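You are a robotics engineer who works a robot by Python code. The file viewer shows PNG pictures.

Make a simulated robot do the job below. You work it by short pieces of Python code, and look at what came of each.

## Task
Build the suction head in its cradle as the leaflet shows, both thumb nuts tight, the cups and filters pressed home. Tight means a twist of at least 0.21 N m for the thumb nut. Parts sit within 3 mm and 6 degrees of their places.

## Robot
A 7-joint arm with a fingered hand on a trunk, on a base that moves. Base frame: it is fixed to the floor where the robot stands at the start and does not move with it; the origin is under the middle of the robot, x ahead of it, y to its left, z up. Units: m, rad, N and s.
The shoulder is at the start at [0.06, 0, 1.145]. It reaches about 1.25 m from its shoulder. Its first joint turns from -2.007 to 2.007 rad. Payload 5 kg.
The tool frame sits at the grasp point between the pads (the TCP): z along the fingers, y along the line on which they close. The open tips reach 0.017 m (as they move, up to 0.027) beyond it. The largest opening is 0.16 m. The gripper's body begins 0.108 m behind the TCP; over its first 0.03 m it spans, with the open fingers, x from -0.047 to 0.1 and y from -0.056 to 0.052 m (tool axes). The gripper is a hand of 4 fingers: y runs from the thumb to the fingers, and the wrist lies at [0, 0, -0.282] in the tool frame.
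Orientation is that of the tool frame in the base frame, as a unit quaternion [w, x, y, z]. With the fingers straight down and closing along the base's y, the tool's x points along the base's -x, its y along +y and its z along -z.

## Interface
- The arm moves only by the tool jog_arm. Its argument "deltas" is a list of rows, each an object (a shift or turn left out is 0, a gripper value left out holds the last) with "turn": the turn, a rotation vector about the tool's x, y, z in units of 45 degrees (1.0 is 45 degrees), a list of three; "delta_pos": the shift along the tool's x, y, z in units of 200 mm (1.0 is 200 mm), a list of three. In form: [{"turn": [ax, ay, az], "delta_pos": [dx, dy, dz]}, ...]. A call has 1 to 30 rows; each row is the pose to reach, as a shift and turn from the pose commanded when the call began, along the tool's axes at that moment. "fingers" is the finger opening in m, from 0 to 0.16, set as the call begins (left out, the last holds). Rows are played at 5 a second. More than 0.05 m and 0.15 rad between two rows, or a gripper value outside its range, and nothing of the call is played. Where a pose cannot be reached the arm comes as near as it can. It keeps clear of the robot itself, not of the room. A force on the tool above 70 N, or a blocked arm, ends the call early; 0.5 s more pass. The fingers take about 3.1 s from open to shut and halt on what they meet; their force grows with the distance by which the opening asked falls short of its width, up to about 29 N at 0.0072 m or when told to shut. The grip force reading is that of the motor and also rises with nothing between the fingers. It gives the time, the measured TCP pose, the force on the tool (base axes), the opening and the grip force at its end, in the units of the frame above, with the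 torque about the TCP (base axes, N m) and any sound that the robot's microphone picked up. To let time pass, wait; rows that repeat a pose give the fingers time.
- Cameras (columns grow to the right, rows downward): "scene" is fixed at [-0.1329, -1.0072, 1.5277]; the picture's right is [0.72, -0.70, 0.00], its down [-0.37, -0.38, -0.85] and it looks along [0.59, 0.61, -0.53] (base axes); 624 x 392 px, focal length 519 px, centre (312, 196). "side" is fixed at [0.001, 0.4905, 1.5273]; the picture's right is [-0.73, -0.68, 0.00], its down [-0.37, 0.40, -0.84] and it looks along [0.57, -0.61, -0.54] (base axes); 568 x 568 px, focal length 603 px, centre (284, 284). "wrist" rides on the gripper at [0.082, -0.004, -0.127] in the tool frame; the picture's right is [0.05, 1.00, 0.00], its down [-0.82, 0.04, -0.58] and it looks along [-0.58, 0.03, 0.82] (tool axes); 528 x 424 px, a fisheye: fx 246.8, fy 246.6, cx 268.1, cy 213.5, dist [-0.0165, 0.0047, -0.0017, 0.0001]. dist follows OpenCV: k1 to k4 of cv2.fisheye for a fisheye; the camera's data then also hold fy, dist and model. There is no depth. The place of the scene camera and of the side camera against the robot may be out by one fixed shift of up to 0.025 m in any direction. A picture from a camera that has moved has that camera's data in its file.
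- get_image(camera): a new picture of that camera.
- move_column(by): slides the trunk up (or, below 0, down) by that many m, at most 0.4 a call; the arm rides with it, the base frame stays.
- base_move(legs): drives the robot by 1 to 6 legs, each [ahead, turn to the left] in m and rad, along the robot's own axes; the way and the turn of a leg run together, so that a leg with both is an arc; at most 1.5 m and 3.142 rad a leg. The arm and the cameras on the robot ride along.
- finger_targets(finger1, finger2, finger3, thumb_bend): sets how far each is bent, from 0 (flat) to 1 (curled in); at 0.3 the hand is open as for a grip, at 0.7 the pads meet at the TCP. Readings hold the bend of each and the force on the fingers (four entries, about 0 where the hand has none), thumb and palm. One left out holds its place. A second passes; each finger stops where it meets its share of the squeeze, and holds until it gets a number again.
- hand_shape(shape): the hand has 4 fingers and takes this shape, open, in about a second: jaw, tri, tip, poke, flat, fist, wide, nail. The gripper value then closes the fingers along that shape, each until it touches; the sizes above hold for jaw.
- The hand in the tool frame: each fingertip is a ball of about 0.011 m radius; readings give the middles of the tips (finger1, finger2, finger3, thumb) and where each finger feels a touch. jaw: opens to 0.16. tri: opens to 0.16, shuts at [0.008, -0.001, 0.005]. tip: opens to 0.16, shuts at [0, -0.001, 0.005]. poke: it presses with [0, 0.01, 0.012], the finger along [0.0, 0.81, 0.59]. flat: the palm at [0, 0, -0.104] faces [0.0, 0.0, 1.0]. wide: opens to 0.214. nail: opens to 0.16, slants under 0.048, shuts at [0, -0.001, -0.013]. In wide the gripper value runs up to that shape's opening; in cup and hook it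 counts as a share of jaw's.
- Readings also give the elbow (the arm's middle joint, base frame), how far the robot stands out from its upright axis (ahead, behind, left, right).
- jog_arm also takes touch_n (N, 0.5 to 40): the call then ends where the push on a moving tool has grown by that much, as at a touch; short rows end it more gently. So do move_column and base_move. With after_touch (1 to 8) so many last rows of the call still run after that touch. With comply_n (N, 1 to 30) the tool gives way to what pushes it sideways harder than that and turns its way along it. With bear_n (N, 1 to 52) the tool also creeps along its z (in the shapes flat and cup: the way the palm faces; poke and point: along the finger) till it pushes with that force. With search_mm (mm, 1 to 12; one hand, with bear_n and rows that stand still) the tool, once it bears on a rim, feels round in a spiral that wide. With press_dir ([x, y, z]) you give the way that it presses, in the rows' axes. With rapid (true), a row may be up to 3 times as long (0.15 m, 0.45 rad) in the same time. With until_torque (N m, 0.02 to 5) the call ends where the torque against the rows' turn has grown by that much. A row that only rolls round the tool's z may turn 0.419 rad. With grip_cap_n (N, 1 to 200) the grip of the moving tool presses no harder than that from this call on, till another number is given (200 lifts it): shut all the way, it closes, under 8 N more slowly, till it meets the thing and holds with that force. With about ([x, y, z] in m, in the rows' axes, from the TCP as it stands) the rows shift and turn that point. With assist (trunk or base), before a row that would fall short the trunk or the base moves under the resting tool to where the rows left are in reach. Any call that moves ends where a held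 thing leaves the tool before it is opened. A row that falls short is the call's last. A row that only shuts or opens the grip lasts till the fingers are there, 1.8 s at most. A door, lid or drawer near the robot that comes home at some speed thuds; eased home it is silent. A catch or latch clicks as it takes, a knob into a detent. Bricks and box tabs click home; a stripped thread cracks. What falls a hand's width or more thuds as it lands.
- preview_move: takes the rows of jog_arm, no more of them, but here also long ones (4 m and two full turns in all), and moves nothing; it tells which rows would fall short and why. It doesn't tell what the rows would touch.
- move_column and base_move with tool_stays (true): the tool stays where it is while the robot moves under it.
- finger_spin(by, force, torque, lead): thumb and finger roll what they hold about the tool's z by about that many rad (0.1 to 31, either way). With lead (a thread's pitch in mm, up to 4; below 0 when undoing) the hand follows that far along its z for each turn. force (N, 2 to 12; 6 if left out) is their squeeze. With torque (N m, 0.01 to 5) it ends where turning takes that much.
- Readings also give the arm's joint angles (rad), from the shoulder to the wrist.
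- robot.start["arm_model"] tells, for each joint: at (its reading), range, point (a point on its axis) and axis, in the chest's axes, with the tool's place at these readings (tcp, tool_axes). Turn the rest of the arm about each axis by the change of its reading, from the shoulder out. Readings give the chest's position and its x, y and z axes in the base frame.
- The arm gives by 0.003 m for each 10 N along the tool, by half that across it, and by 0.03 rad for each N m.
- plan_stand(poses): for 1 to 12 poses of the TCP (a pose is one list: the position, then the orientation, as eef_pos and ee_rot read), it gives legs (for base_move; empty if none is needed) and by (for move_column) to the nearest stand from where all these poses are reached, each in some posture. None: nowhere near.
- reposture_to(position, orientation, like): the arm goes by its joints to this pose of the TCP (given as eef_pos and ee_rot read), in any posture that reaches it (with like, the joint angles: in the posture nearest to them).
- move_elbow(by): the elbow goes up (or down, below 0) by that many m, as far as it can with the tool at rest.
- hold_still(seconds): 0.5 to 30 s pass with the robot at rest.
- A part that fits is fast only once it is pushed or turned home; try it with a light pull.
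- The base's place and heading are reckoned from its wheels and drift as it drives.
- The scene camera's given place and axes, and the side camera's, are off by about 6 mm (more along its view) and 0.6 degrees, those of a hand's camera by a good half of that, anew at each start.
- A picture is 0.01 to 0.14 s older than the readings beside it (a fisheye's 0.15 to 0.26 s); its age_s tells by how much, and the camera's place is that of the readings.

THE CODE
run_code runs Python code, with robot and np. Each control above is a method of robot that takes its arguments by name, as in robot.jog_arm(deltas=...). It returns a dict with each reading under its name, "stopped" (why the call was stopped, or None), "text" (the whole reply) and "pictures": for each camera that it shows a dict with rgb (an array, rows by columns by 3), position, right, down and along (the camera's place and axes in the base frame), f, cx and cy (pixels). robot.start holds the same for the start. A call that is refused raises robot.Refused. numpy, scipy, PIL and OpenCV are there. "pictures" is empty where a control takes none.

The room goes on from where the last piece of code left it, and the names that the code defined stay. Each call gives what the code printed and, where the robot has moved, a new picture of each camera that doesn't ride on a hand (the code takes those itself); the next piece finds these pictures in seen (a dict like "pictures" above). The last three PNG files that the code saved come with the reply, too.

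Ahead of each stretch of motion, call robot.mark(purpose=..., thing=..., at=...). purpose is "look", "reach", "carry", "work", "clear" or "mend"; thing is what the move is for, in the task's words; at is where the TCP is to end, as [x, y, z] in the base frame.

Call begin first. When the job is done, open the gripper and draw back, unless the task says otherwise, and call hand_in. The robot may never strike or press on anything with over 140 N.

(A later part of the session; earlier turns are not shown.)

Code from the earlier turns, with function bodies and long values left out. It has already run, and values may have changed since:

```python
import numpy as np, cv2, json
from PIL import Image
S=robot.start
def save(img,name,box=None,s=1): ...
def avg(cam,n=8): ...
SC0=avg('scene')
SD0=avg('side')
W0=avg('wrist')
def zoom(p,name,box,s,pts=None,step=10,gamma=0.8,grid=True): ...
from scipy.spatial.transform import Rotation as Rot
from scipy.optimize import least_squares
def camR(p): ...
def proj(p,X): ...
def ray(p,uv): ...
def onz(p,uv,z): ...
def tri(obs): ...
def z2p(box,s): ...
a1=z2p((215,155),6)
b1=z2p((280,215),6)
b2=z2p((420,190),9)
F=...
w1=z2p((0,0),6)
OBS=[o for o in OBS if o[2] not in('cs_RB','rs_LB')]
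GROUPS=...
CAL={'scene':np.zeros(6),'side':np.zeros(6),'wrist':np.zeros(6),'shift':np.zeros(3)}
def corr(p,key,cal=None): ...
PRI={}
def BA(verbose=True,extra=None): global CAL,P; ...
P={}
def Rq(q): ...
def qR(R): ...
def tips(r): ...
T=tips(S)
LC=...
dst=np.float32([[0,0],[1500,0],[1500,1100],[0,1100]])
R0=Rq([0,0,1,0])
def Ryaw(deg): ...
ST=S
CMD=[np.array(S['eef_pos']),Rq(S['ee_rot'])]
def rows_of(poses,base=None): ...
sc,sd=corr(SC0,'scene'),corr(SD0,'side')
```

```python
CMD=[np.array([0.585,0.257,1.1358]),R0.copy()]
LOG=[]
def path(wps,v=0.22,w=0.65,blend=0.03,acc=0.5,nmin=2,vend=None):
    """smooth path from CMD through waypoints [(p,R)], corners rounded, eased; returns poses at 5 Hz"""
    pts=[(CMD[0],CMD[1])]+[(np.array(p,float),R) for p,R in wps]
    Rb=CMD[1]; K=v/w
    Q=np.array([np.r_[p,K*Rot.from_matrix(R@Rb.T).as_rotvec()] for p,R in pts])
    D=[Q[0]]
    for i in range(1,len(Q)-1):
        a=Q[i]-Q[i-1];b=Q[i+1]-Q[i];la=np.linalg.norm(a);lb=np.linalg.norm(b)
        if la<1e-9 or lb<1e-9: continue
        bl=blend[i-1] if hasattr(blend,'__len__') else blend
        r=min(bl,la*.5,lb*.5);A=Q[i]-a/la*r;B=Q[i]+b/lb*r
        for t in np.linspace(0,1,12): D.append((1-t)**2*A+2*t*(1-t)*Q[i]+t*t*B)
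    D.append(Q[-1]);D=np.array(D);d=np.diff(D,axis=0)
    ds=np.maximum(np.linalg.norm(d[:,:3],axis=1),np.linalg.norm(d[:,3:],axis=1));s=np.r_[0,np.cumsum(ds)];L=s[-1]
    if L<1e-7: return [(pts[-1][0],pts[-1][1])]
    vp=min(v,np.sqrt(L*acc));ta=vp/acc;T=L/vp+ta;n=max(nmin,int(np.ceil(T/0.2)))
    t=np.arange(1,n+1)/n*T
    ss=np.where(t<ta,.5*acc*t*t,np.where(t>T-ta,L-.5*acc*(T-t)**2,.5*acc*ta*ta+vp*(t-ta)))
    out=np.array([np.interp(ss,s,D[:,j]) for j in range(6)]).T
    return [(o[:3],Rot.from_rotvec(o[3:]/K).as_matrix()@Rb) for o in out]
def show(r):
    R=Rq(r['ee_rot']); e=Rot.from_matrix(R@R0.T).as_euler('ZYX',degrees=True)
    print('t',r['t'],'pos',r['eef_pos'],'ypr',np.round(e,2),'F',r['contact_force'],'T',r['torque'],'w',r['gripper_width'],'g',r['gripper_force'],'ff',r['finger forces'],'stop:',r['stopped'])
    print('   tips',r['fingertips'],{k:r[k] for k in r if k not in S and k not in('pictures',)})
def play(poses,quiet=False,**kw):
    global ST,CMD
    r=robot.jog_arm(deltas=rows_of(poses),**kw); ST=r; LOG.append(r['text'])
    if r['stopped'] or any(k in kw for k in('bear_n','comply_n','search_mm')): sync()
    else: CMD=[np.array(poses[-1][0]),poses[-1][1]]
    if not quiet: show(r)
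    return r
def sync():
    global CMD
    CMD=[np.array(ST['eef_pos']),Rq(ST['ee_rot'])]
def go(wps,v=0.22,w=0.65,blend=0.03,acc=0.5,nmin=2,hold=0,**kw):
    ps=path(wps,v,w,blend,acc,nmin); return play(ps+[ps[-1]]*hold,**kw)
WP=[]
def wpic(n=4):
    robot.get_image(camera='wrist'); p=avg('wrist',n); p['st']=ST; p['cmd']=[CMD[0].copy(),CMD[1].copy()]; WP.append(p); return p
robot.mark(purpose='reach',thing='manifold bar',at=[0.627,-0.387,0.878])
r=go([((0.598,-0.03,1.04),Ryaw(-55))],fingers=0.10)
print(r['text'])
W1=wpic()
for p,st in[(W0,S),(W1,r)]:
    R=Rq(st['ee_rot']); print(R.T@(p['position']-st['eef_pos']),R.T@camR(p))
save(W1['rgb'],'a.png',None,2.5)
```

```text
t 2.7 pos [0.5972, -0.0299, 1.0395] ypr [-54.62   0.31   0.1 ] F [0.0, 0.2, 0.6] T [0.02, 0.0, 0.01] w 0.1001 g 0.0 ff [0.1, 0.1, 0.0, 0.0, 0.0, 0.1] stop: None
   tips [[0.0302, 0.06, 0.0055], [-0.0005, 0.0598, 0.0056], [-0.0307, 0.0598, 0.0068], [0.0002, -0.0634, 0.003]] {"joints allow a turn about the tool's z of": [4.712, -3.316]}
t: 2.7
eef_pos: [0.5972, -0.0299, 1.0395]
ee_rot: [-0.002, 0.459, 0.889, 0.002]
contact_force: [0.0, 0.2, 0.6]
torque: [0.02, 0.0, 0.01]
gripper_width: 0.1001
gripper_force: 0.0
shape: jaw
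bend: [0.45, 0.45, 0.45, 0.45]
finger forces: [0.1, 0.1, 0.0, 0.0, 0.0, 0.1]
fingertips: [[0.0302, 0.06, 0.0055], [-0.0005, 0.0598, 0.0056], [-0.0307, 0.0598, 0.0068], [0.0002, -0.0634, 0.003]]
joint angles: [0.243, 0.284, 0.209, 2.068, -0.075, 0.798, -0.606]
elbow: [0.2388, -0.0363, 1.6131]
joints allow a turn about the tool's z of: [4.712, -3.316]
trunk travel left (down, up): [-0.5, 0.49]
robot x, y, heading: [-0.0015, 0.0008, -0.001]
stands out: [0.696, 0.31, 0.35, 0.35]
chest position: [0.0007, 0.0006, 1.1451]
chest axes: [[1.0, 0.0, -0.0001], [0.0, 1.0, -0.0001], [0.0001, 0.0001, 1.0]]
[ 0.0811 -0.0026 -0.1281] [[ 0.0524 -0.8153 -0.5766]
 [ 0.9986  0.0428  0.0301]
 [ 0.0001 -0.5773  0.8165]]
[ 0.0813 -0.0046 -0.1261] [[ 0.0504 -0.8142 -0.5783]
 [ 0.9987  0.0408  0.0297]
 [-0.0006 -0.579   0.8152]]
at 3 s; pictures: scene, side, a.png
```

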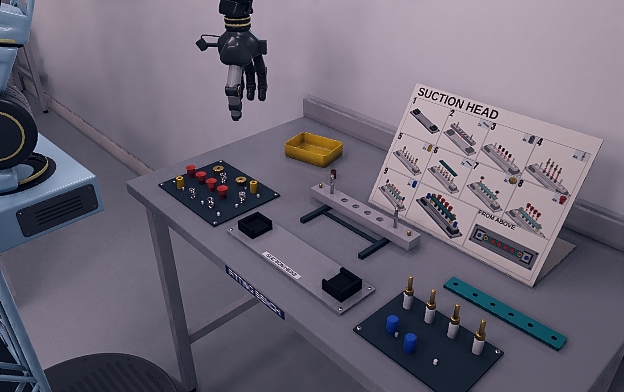

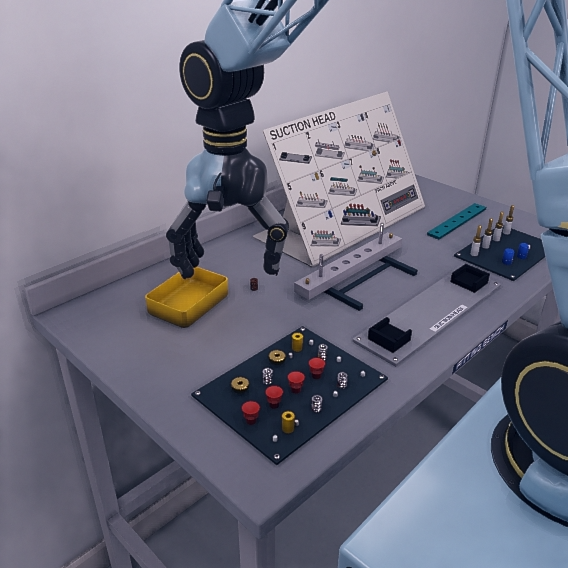

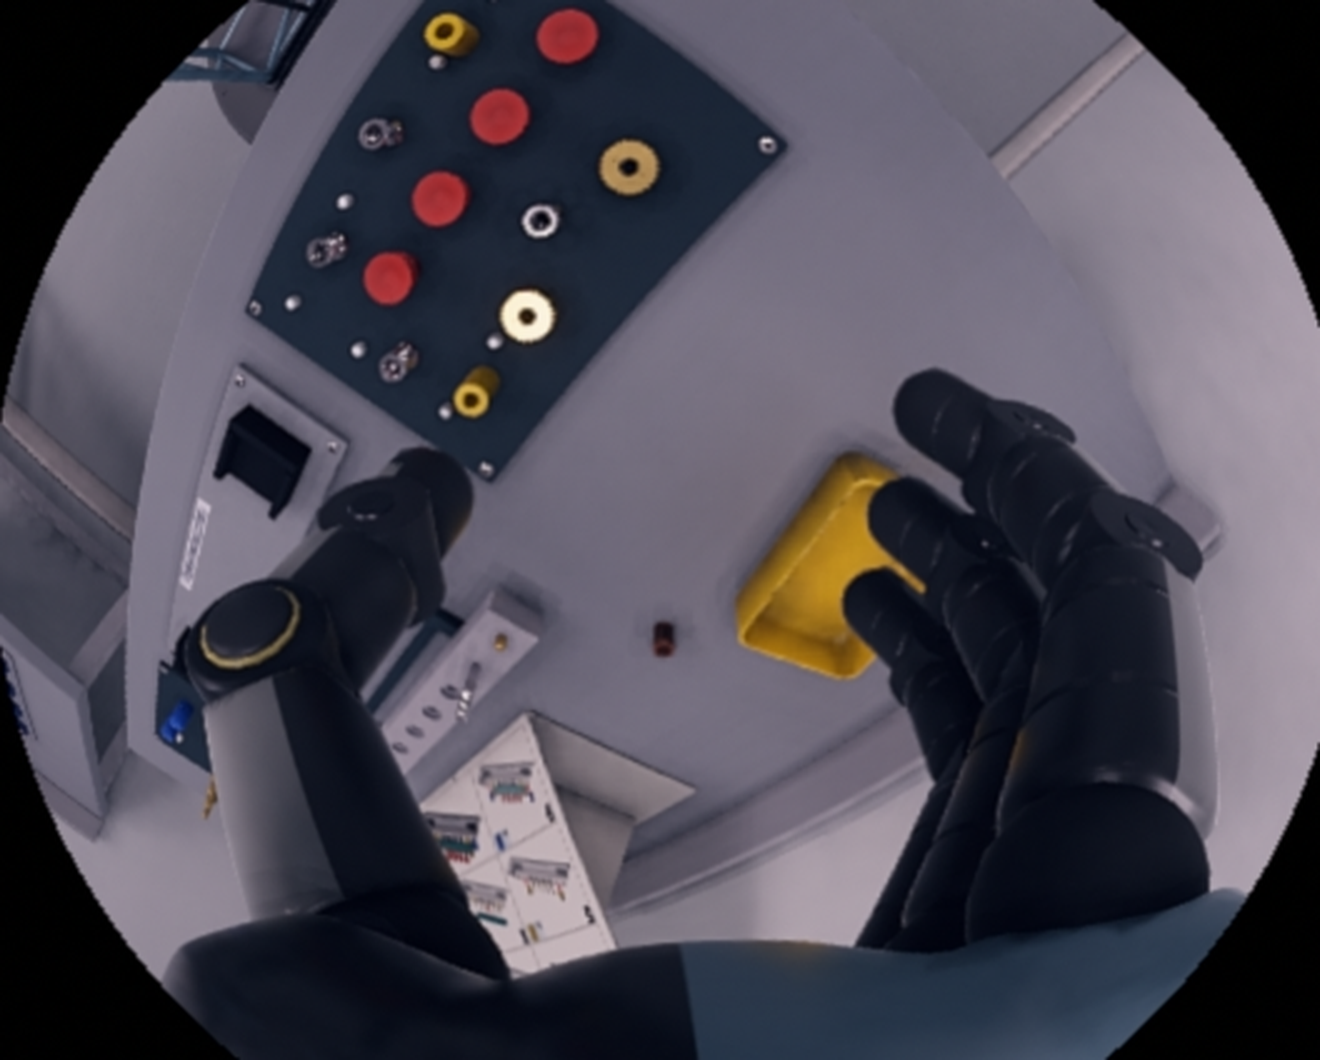

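```python
RM=R0.T@camR(W0); U,_,Vt=np.linalg.svd(RM); RM=U@Vt
TM=R0.T@(W0['position']-np.array([0.585,0.257,1.1358]))
print(TM)
def tcp_of(p):
    R=camR(p)@RM.T; U,_,Vt=np.linalg.svd(R); R=U@Vt; return p['position']-R@TM,R
def ypr(R): return Rot.from_matrix(R@R0.T).as_euler('ZYX',degrees=True)
p,R=tcp_of(W1); print(p,ypr(R))
def pw(p,names): return proj(corr(p,'wrist'),[P[n] for n in names])
zoom(W1,'a.png',(90,0,320,200),6,pts=pw(W1,list(P)))
zoom(W1,'b.png',(70,130,250,320),6,pts=pw(W1,list(P)))
```

```text
[ 0.0826 -0.0035 -0.1269]
[ 0.5972 -0.0319  1.0388] [-54.7259   0.1903   0.1459]
at 3 s; pictures: a.png, b.png
```

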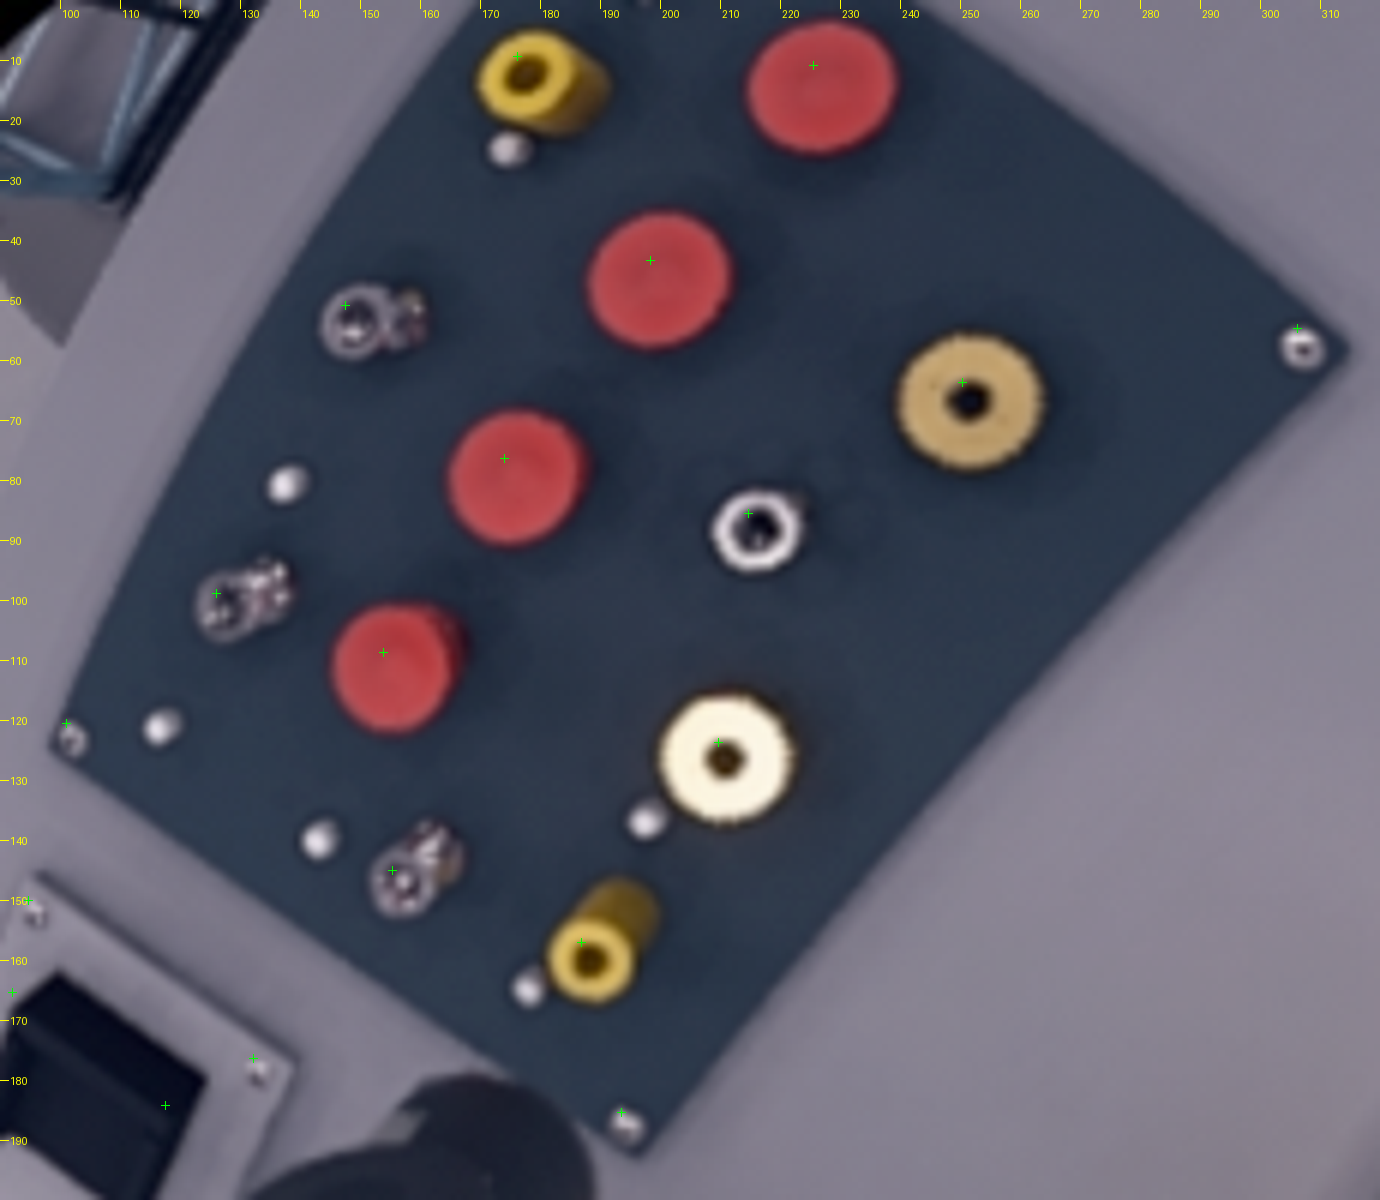

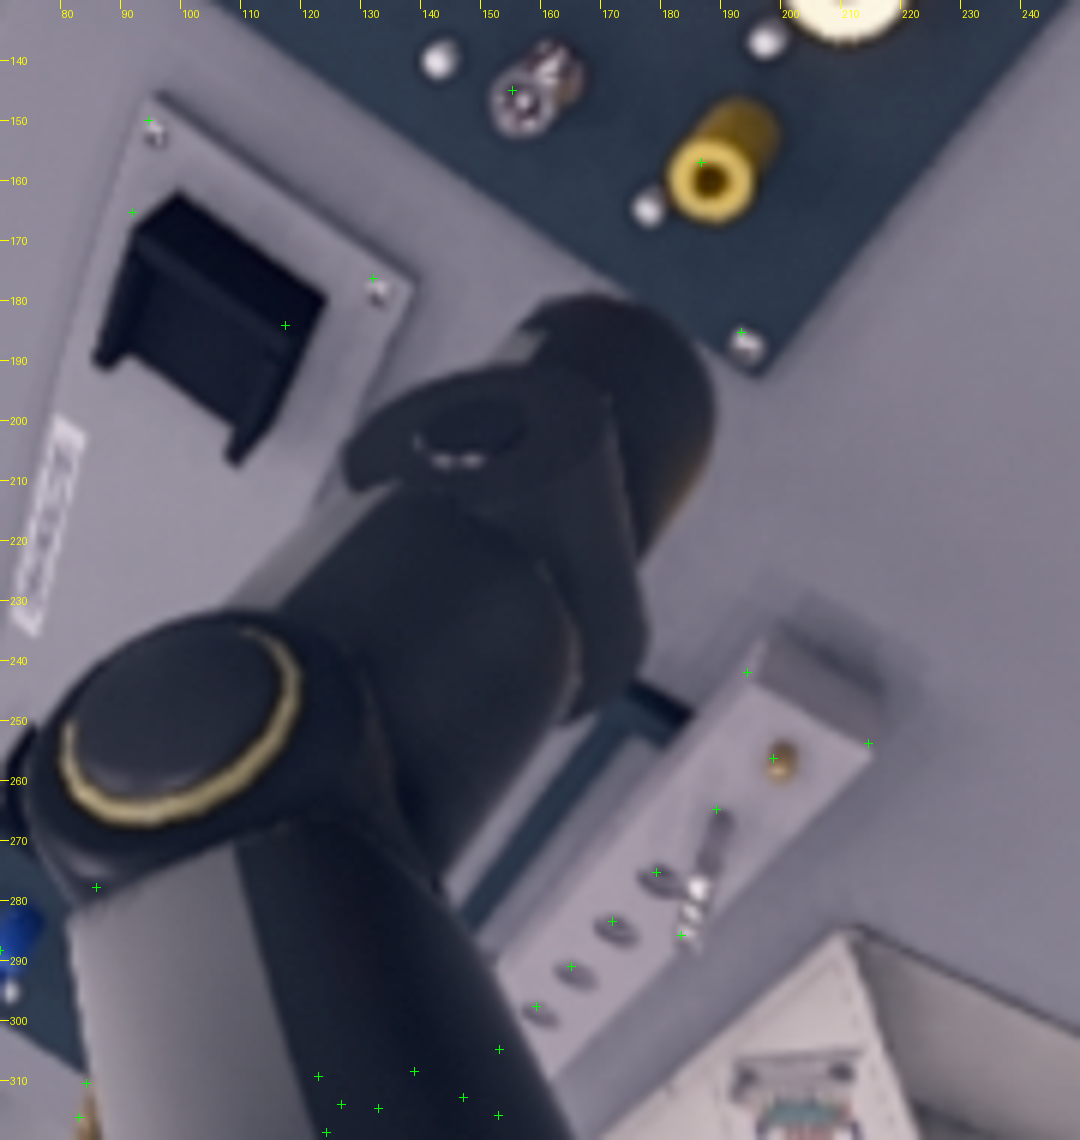

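```python
def addobs(p,box,s,d,sig=.35,key='wrist'):
    f=z2p(box,s)
    for k,u in d.items(): OBS.append((key,p,k,f(u[0],u[1]),u[2] if len(u)>2 else sig))
addobs(W1,(90,0),6,dict(sp1=(526,75),cup1=(821,87),cup2=(659,279),cup3=(515,477),cup4=(391,669),nut1=(969,401),nut2=(725,759),sp2=(590,961),spr1=(354,324),spr2=(227,606),spr3=(756,530),spr4=(402,882),ls_LB=(1302,347),ls_RF=(71,739),ls_RB=(625,1125),cs_LF=(34,912),cs_LB=(257,1072)))
addobs(W1,(70,130),6,dict(mLF=(751,684,.7),mLB=(872,757,.7),nipL=(780,768,.6),h1=(661,882,.7),h2=(616,931),h3=(575,976),h4=(540,1015),kL_LF=(137,226,.8),kL_LB=(294,341,1.2)))
import inspect
def BA(verbose=True,extra=None,sp=.0008,sr=.002):
    global CAL,P,EPS
    names=sorted({o[2] for o in OBS}); idx={n:i for i,n in enumerate(names)}
    X0=[]
    for n in names:
        ob=[(corr(o[1],o[0]),o[3]) for o in OBS if o[2]==n]
        X0.append(P[n] if n in P else (tri(ob)[0] if len(ob)>1 else onz(*ob[0],0.87)))
    pics={}
    for o in OBS: pics.setdefault(id(o[1]),[o[0],o[1],[],[],[]]); e=pics[id(o[1])]; e[2].append(idx[o[2]]); e[3].append(o[3]); e[4].append(o[4])
    wk=[k for k,e in pics.items() if e[0]=='wrist']
    def unp(x): return {'scene':x[:6],'side':x[6:12],'wrist':x[12:18],'shift':x[18:21]},x[21:21+3*len(names)].reshape(-1,3),x[21+3*len(names):].reshape(-1,6)
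    def res(x):
        cal,X,E=unp(x); r=[]
        for k,e in pics.items():
            q=corr(e[1],e[0],cal)
            if k in wk: q=nudge(q,E[wk.index(k)])
            r.append(((proj(q,X[e[2]])-np.array(e[3]))/np.array(e[4])[:,None]).ravel())
        sg=np.array([.004,.004,.007,.007,.007,.007])
        r+=[cal['scene']/sg,cal['side']/sg,cal['wrist']/(sg*.55),cal['shift']/.012,(E/np.array([sp]*3+[sr]*3)).ravel()]
        for g in GROUPS:
            z=np.array([X[idx[n],2] for n in g if n in idx]); 
            if len(z)>1: r.append((z-z.mean())/.0003)
        for n,(v,s) in PRI.items():
            if n in idx: r.append((X[idx[n]]-v)/s)
        if extra: r.append(extra(cal,X,idx))
        return np.concatenate(r)
    x0=np.r_[CAL['scene'],CAL['side'],CAL['wrist'],CAL['shift'],np.ravel(X0),np.zeros(6*len(wk))]
    s=least_squares(res,x0,loss='soft_l1',x_scale=0.001,max_nfev=25)
    CAL,X,E=unp(s.x); P.update({n:X[i] for n,i in idx.items()})
    for k,d in zip(wk,E): pics[k][1]['eps']=d
    if verbose:
        print(CAL,'rms',np.sqrt(np.mean(s.fun**2))); print(E*1000)
        for o in OBS:
            e=proj(cam(o[1],o[0]),P[o[2]])[0]-o[3]
            if np.abs(e).max()>1.3: print('  res',o[0],o[2],e)
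    return s
def nudge(q,d):
    q=dict(q); q['position']=q['position']+d[:3]; R2=Rot.from_rotvec(d[3:]).as_matrix()@camR(q); q['right'],q['down'],q['along']=R2.T; return q
def cam(p,key='wrist'):
    q=corr(p,key); return nudge(q,p['eps']) if 'eps' in p else q
def pw(p,names): return proj(cam(p),[P[n] for n in names])
s=BA()
for k in ['h1','h2','h3','h4','mLF','mLB','mRF','mRB','cs_LF','cs_LB','cs_RF','spr1','spr3','cup1','nut1']: print(k,P[k])
c=np.mean([P['h%d'%i] for i in range(1,5)],0); print(c)
r=go([((0.622,-0.28,1.0),Ryaw(-92.3)),((c[0],c[1],0.965),Ryaw(-92.3))],fingers=0.07,blend=0.06)
W2=wpic(); print(tcp_of(W2)[0],ypr(tcp_of(W2)[1]))
zoom(W2,'a.png',(0,0,528,424),2.5,pts=pw(W2,list(P)),step=50)
```

```text
{'scene': array([ 0.0002, -0.0001, -0.0018,  0.0089,  0.0067,  0.0125]), 'side': array([-0.0003,  0.0015, -0.0001,  0.0011,  0.0005, -0.0062]), 'wrist': array([-0.0035,  0.0005,  0.0001,  0.0043,  0.0059, -0.0014]), 'shift': array([-0.0046,  0.003 , -0.0087])} rms 0.3398466600120656
[[ 0.2794 -0.0868 -0.045   0.2243 -0.275   0.0771]
 [-0.2569  0.0738  0.0767  1.1785  0.4302  0.77  ]]
h1 [ 0.6304 -0.3372  0.8808]
h2 [ 0.629  -0.3728  0.8808]
h3 [ 0.6274 -0.409   0.8808]
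h4 [ 0.6263 -0.4446  0.8808]
mLF [ 0.6148 -0.2418  0.8807]
mLB [ 0.654  -0.2433  0.8808]
mRF [ 0.6021 -0.5394  0.8807]
mRB [ 0.6416 -0.5416  0.8807]
cs_LF [ 0.3948 -0.2128  0.8551]
cs_LB [ 0.4744 -0.2154  0.855 ]
cs_RF [ 0.3815 -0.5517  0.8551]
spr1 [ 0.4174 -0.0339  0.8746]
spr3 [ 0.5148 -0.0261  0.8746]
cup1 [0.4718 0.0531 0.8805]
nut1 [0.5321 0.0182 0.868 ]
[ 0.6283 -0.3909  0.8808]
t 5.3 pos [0.6282, -0.3919, 0.9647] ypr [-92.27   0.33   0.16] F [0.4, 0.0, -0.2] T [-0.02, 0.0, -0.02] w 0.0696 g 0.0 ff [0.0, 0.0, 0.1, 0.1, 0.0, 0.0] stop: None
   tips [[0.0298, 0.0455, 0.0061], [0.0002, 0.0448, 0.0061], [-0.0296, 0.0451, 0.0052], [0.0, -0.0471, 0.0042]] {"joints allow a turn about the tool's z of": [4.363, -3.142]}
[ 0.6271 -0.3909  0.9653] [-92.2166   0.2017   0.1458]
at 5 s; pictures: scene, side, a.png
```

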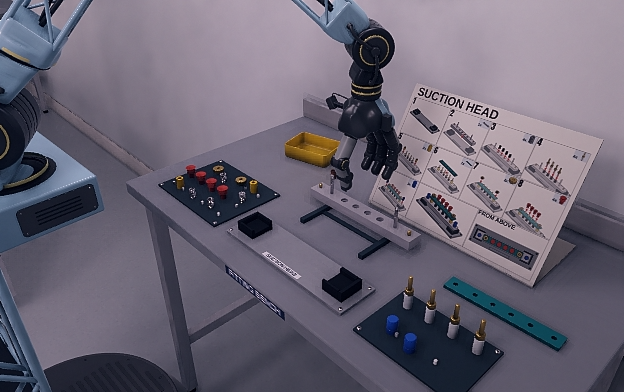

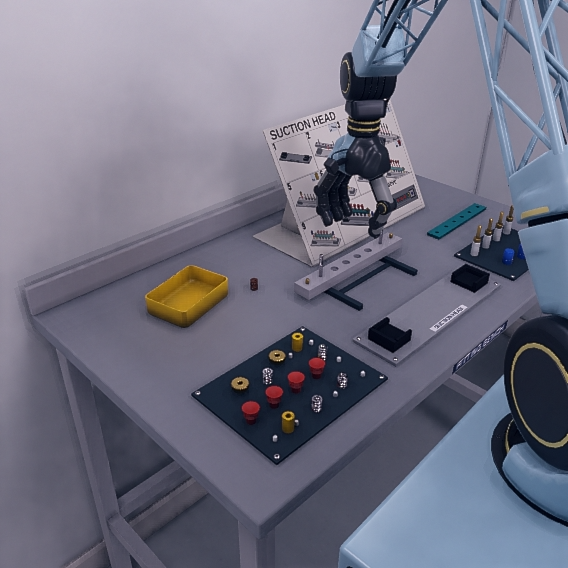

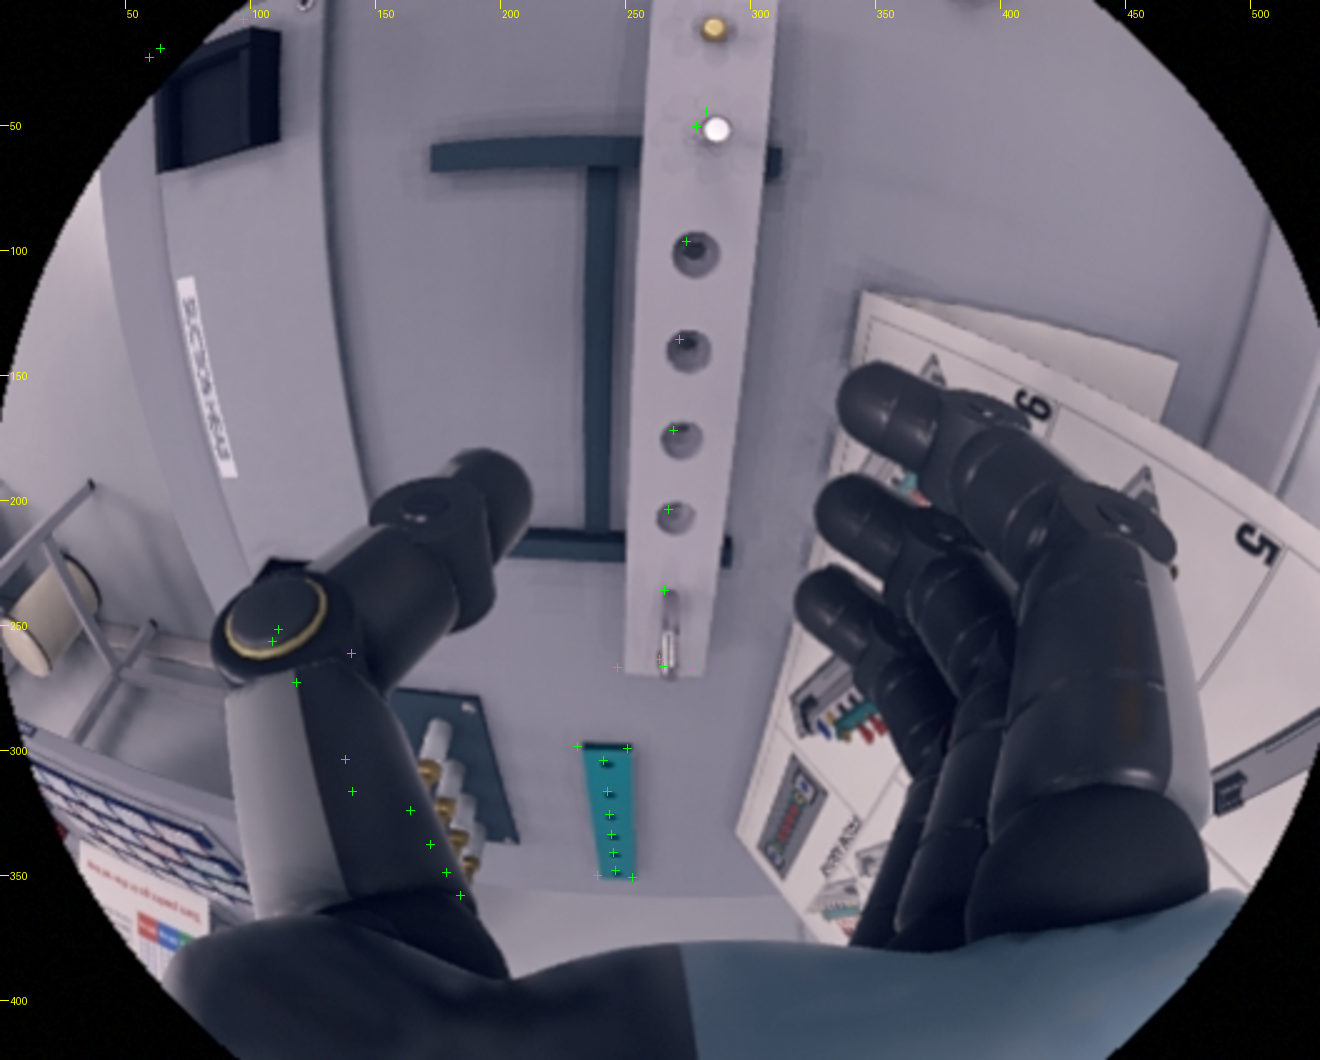

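```python
zoom(W2,'a.png',(200,0,360,160),7)
zoom(W2,'b.png',(160,150,360,360),6)
zoom(W2,'c.png',(50,0,140,80),10,gamma=0.5)
```

```text
at 5 s; pictures: a.png, b.png, c.png
```

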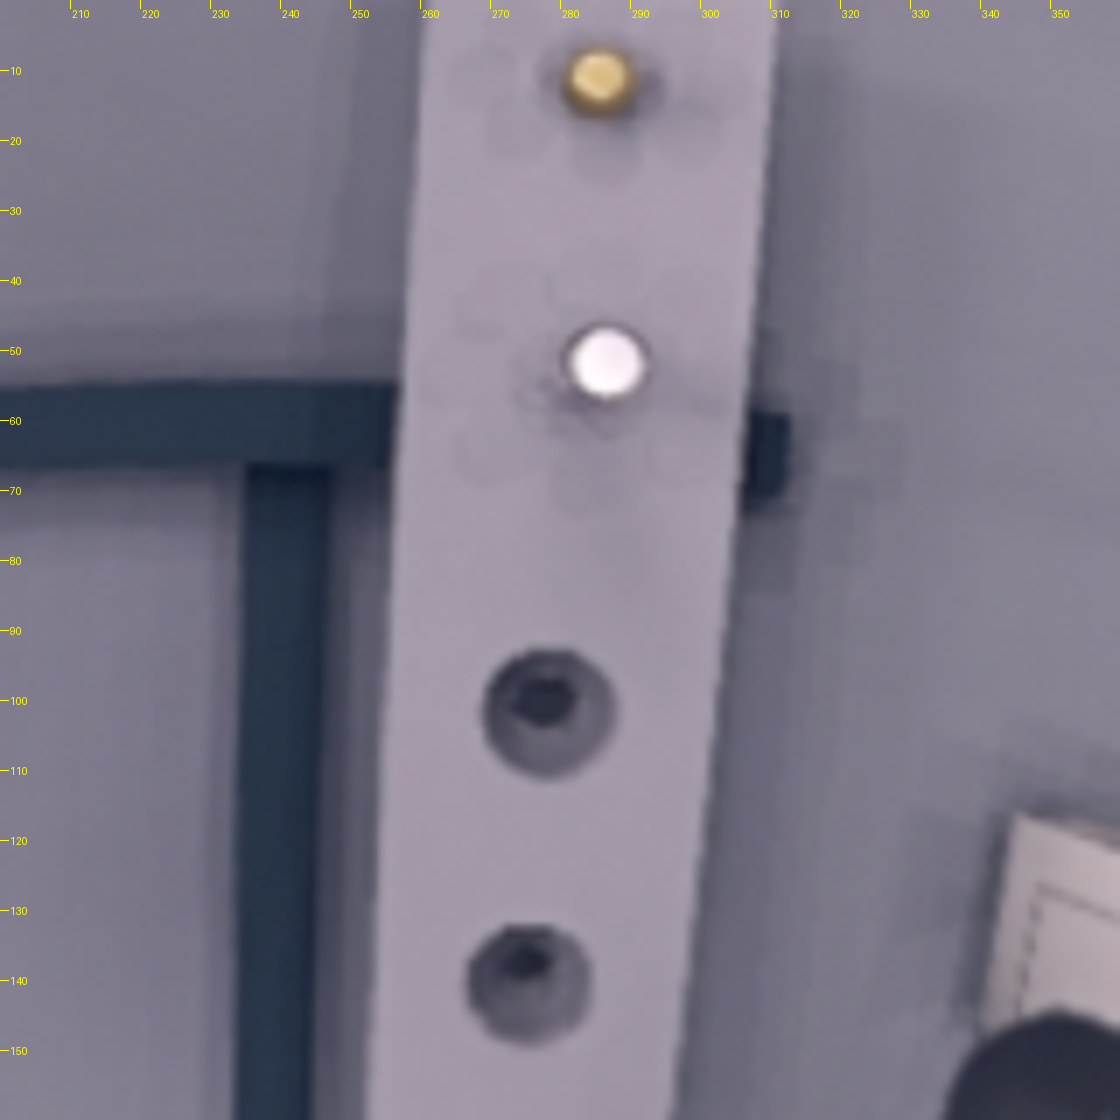

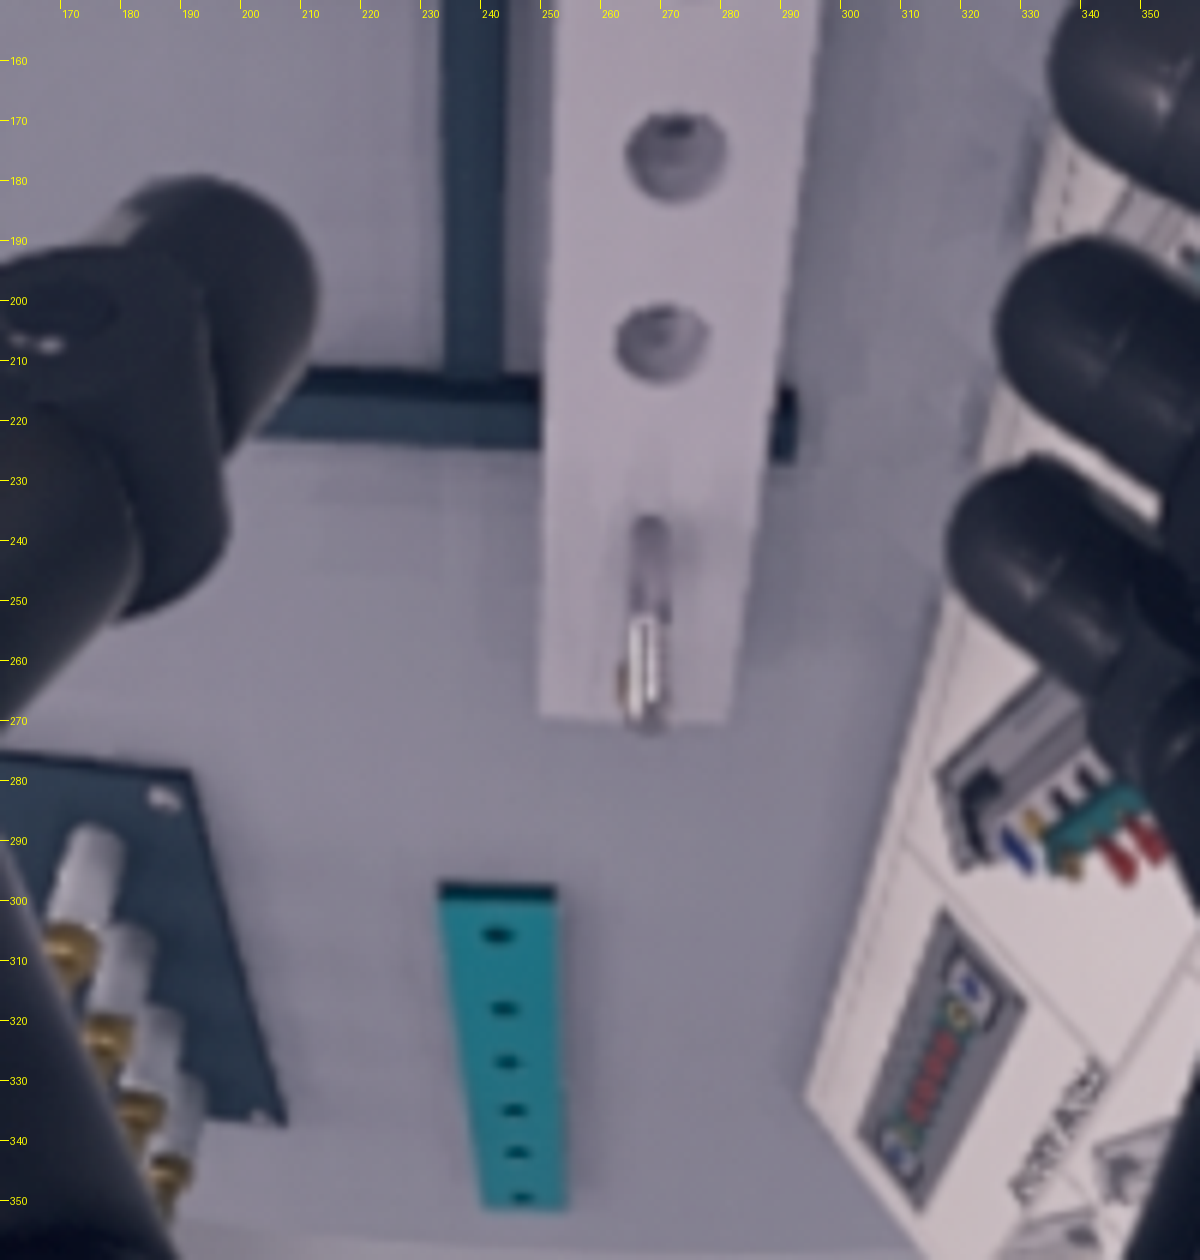

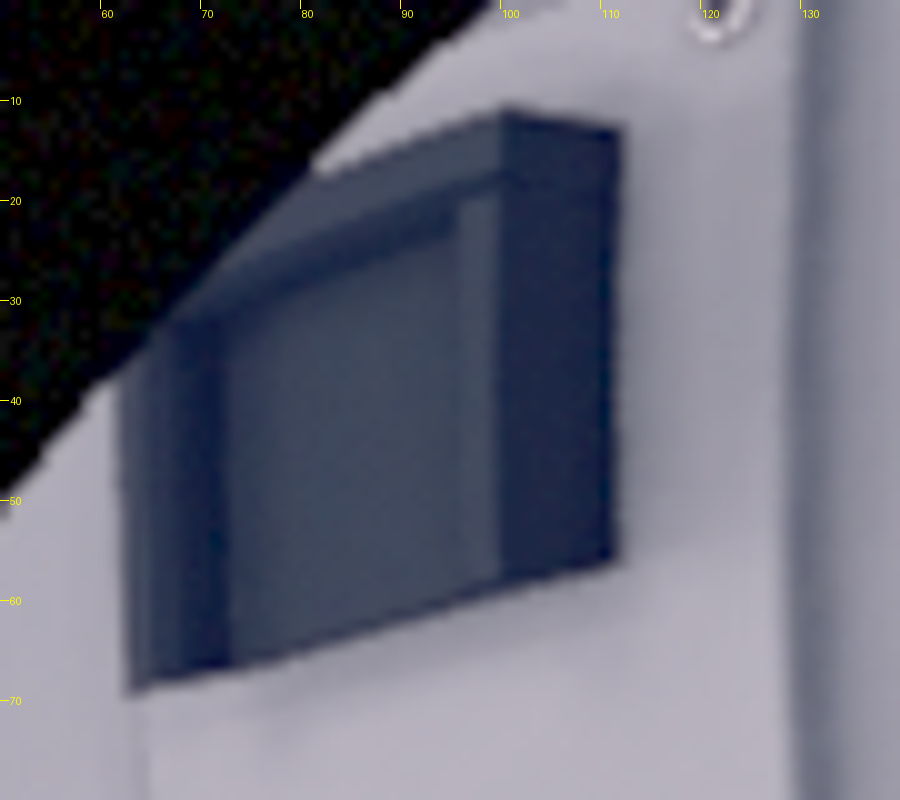

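```python
addobs(W2,(200,0),7,dict(nipL=(600,76,.5),studLtop=(606,363,.5),h1=(549,714,.25),h2=(529,985,.25)))
addobs(W2,(160,150),6,dict(h3=(677,156,.25),h4=(662,344,.25),mRF=(538,716,.7),mRB=(730,723,.7),studRbase=(650,532,.8),studRtop=(648,718,.8),pcLF=(440,900,.7),pcLB=(558,902,.7),pcRF=(482,1208,.7),pcRB=(569,1210,.7),ph1=(498,934),ph2=(504,1008),ph3=(508,1062),ph4=(514,1110),ph5=(517,1153),ph6=(522,1197)))
addobs(W2,(50,0),10,dict(kL_LB=(504,104,.7)))
s=BA()
for k in ['h1','h2','h3','h4','mLF','mLB','mRF','mRB','cs_LF','cs_LB','cs_RF','kL_LF','kL_LB','kR_RF','kR_RB','spr1','spr3','cup1','nut1']: print(k,P[k])
def tipsw(p):
    t,R=tcp_of(p); return proj(corr(p,'wrist'),t+np.array(p['st']['fingertips'])@R.T)
print(tipsw(W2))
SC2=avg('scene',4);SD2=avg('side',4)
T=tips(ST)
zoom(SC2,'a.png',(320,80,420,200),9,pts=proj(cam(SC2,'scene'),T),gamma=.6)
zoom(SD2,'b.png',(305,130,405,250),9,pts=proj(cam(SD2,'side'),T),gamma=.6)
```

```text
{'scene': array([ 0.0019,  0.0009, -0.009 ,  0.0077,  0.0069,  0.0135]), 'side': array([-0.0016,  0.0024, -0.0044,  0.0008,  0.0011, -0.0064]), 'wrist': array([-0.0049,  0.0013,  0.0016,  0.0059,  0.0062, -0.0021]), 'shift': array([-0.005 , -0.0004, -0.009 ])} rms 0.37207422493345593
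[[-0.0454  0.0312  0.0585 -0.0423  0.2397 -0.4317]
 [ 0.5313 -0.5343 -0.0784  0.2445 -0.8839  0.4883]
 [-0.4273  0.4856  0.0518  1.0543  0.3283  0.9494]]
h1 [ 0.632  -0.3428  0.8776]
h2 [ 0.6306 -0.3787  0.8776]
h3 [ 0.6291 -0.4146  0.8776]
h4 [ 0.6277 -0.4507  0.8776]
mLF [ 0.6162 -0.2465  0.8775]
mLB [ 0.6557 -0.248   0.8776]
mRF [ 0.6035 -0.5461  0.8775]
mRB [ 0.6443 -0.5479  0.8775]
cs_LF [ 0.3947 -0.2171  0.852 ]
cs_LB [ 0.4748 -0.2197  0.852 ]
cs_RF [ 0.3811 -0.5583  0.852 ]
kL_LF [ 0.4089 -0.228   0.8741]
kL_LB [ 0.463  -0.2306  0.8741]
kR_RF [ 0.3943 -0.5462  0.8742]
kR_RB [ 0.45   -0.5499  0.8741]
spr1 [ 0.4173 -0.037   0.8717]
spr3 [ 0.5154 -0.0292  0.8717]
cup1 [0.4721 0.0505 0.8776]
nut1 [0.5328 0.0154 0.865 ]
[[352.0411 160.0984]
 [341.3345 201.5438]
 [332.753  237.2636]
 [198.7708 196.5731]]
at 5 s; pictures: a.png, b.png
```

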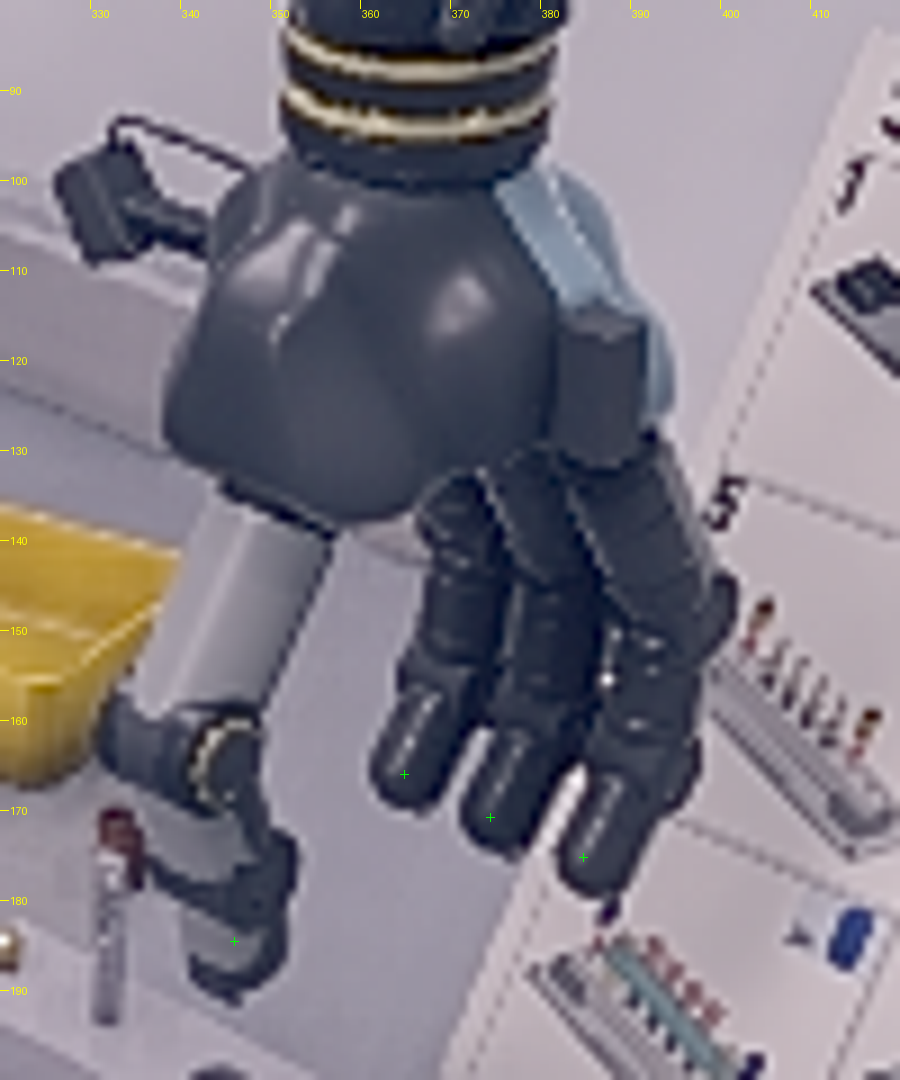

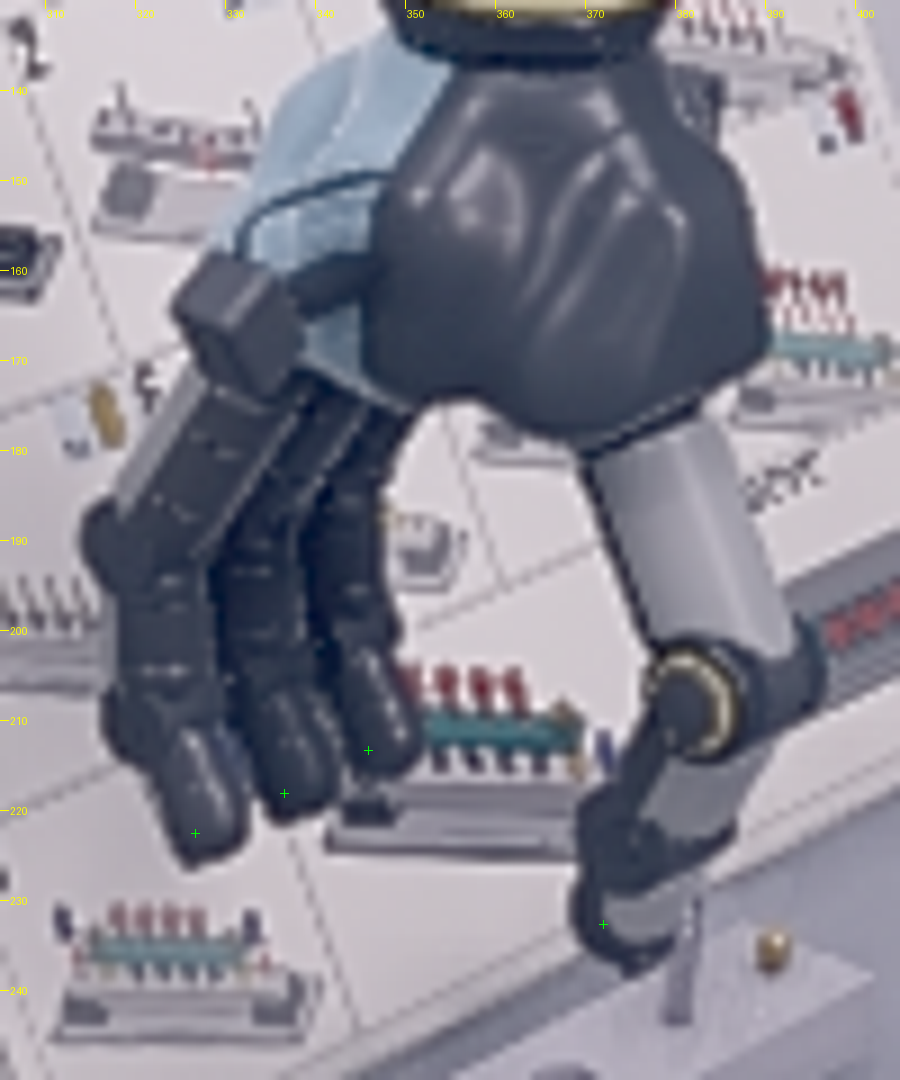

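```python
def fused(p):
    t,R=tcp_of(p); e=np.array(p['st']['eef_pos']); return (t+e)/2,R
t,R=fused(W2)
for i,(x,us,ud,uw) in enumerate([(0.03,(412,772),(205,825),(351.5,161.5)),(0,(500,818),(295,783),(342.5,205.5)),(-0.03,(596,858),(381,737),(332.5,241))]):
    n='f2_%d'%i; PRI[n]=(t+R@[x,0.046,0.0055],0.0012)
    OBS+=[('scene',SC0,n,z2p((320,80),9)(*us),.5),('side',SD0,n,z2p((305,130),9)(*ud),.5),('wrist',W2,n,uw,1.2)]
for i,(x,us,uw) in enumerate([(0.03,(223,497),(411.5,168.5)),(0,(341,467),(399,207.5)),(-0.03,(453,443),(386,241.5))]):
    n='f0_%d'%i; PRI[n]=(np.array([0.5843,0.2566,1.1352])+R0@[x,0.0915,0.006],0.0015); P[n]=PRI[n][0]
    OBS+=[('scene',SC0,n,z2p((125,0),12)(*us),.5),('wrist',W0,n,uw,1.5)]
s=BA()
for k in ['h1','h2','h3','h4','mLF','mLB','mRF','mRB','cs_LF','cs_LB','cs_RF','kL_LF','kL_LB','kR_RF','kR_RB','spr1','spr3','cup1','nut1','ph1','ph6','ls_LB','nipL','nipR','studLtop','studRtop']: print(k,P[k])
for n in PRI: print(n,P[n]-PRI[n][0])
```

```text
{'scene': array([ 0.0024, -0.0002, -0.0044,  0.0073,  0.0052,  0.0113]), 'side': array([-0.0004,  0.0035, -0.0038,  0.0003, -0.0016, -0.0086]), 'wrist': array([-0.0043, -0.0001,  0.0019,  0.0063,  0.0085, -0.0042]), 'shift': array([-0.0046, -0.0012, -0.0094])} rms 0.40908976069373776
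[[ 0.0102  0.134  -0.0276 -0.0961 -0.1819 -0.0643]
 [ 0.4222 -0.7015 -0.2943  0.0229 -0.8154  0.529 ]
 [-0.4103  1.0037  0.2462  2.2802  0.1879  0.7806]]
  res wrist f2_0 [0.5372 2.9473]
h1 [ 0.6329 -0.3409  0.8766]
h2 [ 0.6316 -0.3768  0.8766]
h3 [ 0.6302 -0.4126  0.8766]
h4 [ 0.6289 -0.4487  0.8766]
mLF [ 0.6168 -0.2447  0.8765]
mLB [ 0.6562 -0.246   0.8766]
mRF [ 0.605  -0.5438  0.8765]
mRB [ 0.6458 -0.5455  0.8765]
cs_LF [ 0.3955 -0.2161  0.8511]
cs_LB [ 0.4755 -0.2184  0.851 ]
cs_RF [ 0.383  -0.5564  0.8511]
kL_LF [ 0.4097 -0.2269  0.8732]
kL_LB [ 0.4636 -0.2292  0.8732]
kR_RF [ 0.396  -0.5443  0.8733]
kR_RB [ 0.4517 -0.5478  0.8732]
spr1 [ 0.4174 -0.0362  0.8706]
spr3 [ 0.5154 -0.0281  0.8706]
cup1 [0.472  0.0513 0.8765]
nut1 [0.5327 0.0165 0.8639]
ph1 [ 0.5886 -0.6679  0.8502]
ph6 [ 0.5871 -0.8601  0.8502]
ls_LB [0.5763 0.0681 0.849 ]
nipL [ 0.6357 -0.2605  0.8847]
nipR [ 0.6258 -0.5281  0.8848]
studLtop [ 0.6344 -0.299   0.9256]
studRtop [ 0.6271 -0.49    0.9256]
f2_0 [-0.0004  0.0004 -0.0004]
f2_1 [-0.     -0.0002 -0.0006]
f2_2 [-0.     -0.0006  0.0001]
f0_0 [-0.0002 -0.0003  0.0001]
f0_1 [ 0.0002 -0.      0.0007]
f0_2 [0.0007 0.0001 0.001 ]
at 5 s; pictures: none, as the robot has not moved
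```

```python
YB=-92.12
BC=np.mean([P['h%d'%i] for i in range(1,5)],0)
g=np.array([BC[0]+0.001,BC[1],0.8745])
robot.mark(purpose='reach',thing='manifold bar',at=g.tolist())
r=go([(g+[0,0,0.035],Ryaw(YB)),(g,Ryaw(YB))],v=0.12,fingers=0.058)
W3=wpic()
r=play([(g,Ryaw(YB))]*3,fingers=0.0)
W4=wpic()
zoom(W3,'a.png',(130,0,430,330),3.5,pts=pw(W3,list(P)),step=20)
zoom(W4,'b.png',(130,0,430,330),3.5,pts=pw(W4,list(P)),step=20)
print(r['text'])
```

```text
t 6.8 pos [0.632, -0.3956, 0.8743] ypr [-92.27   0.17   0.16] F [0.0, 0.1, 0.4] T [-0.01, 0.0, 0.01] w 0.057 g 0.1 ff [0.0, 0.0, 0.0, 0.0, 0.0, 0.0] stop: None
   tips [[0.0293, 0.0382, 0.0075], [-0.0003, 0.0407, 0.0074], [-0.0301, 0.0396, 0.0068], [0.0, -0.0415, 0.0039]] {"joints allow a turn about the tool's z of": [4.363, -3.142]}
t 9.2 pos [0.632, -0.3955, 0.8744] ypr [-92.27   0.17   0.16] F [0.0, 0.5, -0.2] T [0.0, -0.04, -0.02] w 0.0352 g 28.4 ff [8.6, 8.6, 8.5, 0.1, 25.9, 0.0] stop: None
   tips [[0.0303, 0.0269, 0.0067], [0.0006, 0.0269, 0.0063], [-0.0299, 0.0269, 0.0059], [-0.0002, -0.0298, 0.0038]] {'mean force': [0.42, -0.08, -0.07], 'touch': [[0.0296, 0.0189, 0.0058], [0.0001, 0.0191, 0.0058], [-0.0305, 0.0189, 0.0062], [-0.0006, -0.0209, 0.0036]], "joints allow a turn about the tool's z of": [4.363, -3.142]}
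t: 9.2
eef_pos: [0.632, -0.3955, 0.8744]
ee_rot: [0.0, 0.721, 0.693, 0.002]
contact_force: [0.0, 0.5, -0.2]
mean force: [0.42, -0.08, -0.07]
torque: [0.0, -0.04, -0.02]
gripper_width: 0.0352
gripper_force: 28.4
shape: jaw
bend: [0.62, 0.62, 0.62, 0.6]
finger forces: [8.6, 8.6, 8.5, 0.1, 25.9, 0.0]
fingertips: [[0.0303, 0.0269, 0.0067], [0.0006, 0.0269, 0.0063], [-0.0299, 0.0269, 0.0059], [-0.0002, -0.0298, 0.0038]]
touch: [[0.0296, 0.0189, 0.0058], [0.0001, 0.0191, 0.0058], [-0.0305, 0.0189, 0.0062], [-0.0006, -0.0209, 0.0036]]
joint angles: [0.593, 0.74, -0.019, 1.714, 0.03, 0.684, -0.592]
elbow: [0.3631, -0.2051, 1.4843]
joints allow a turn about the tool's z of: [4.363, -3.142]
trunk travel left (down, up): [-0.5, 0.49]
robot x, y, heading: [-0.0015, 0.0008, -0.001]
stands out: [0.708, 0.31, 0.35, 0.464]
chest position: [0.0009, 0.0002, 1.1451]
chest axes: [[1.0, 0.0, -0.0003], [0.0, 1.0, 0.0002], [0.0003, -0.0002, 1.0]]
at 9 s; pictures: scene, side, a.png, b.png
```

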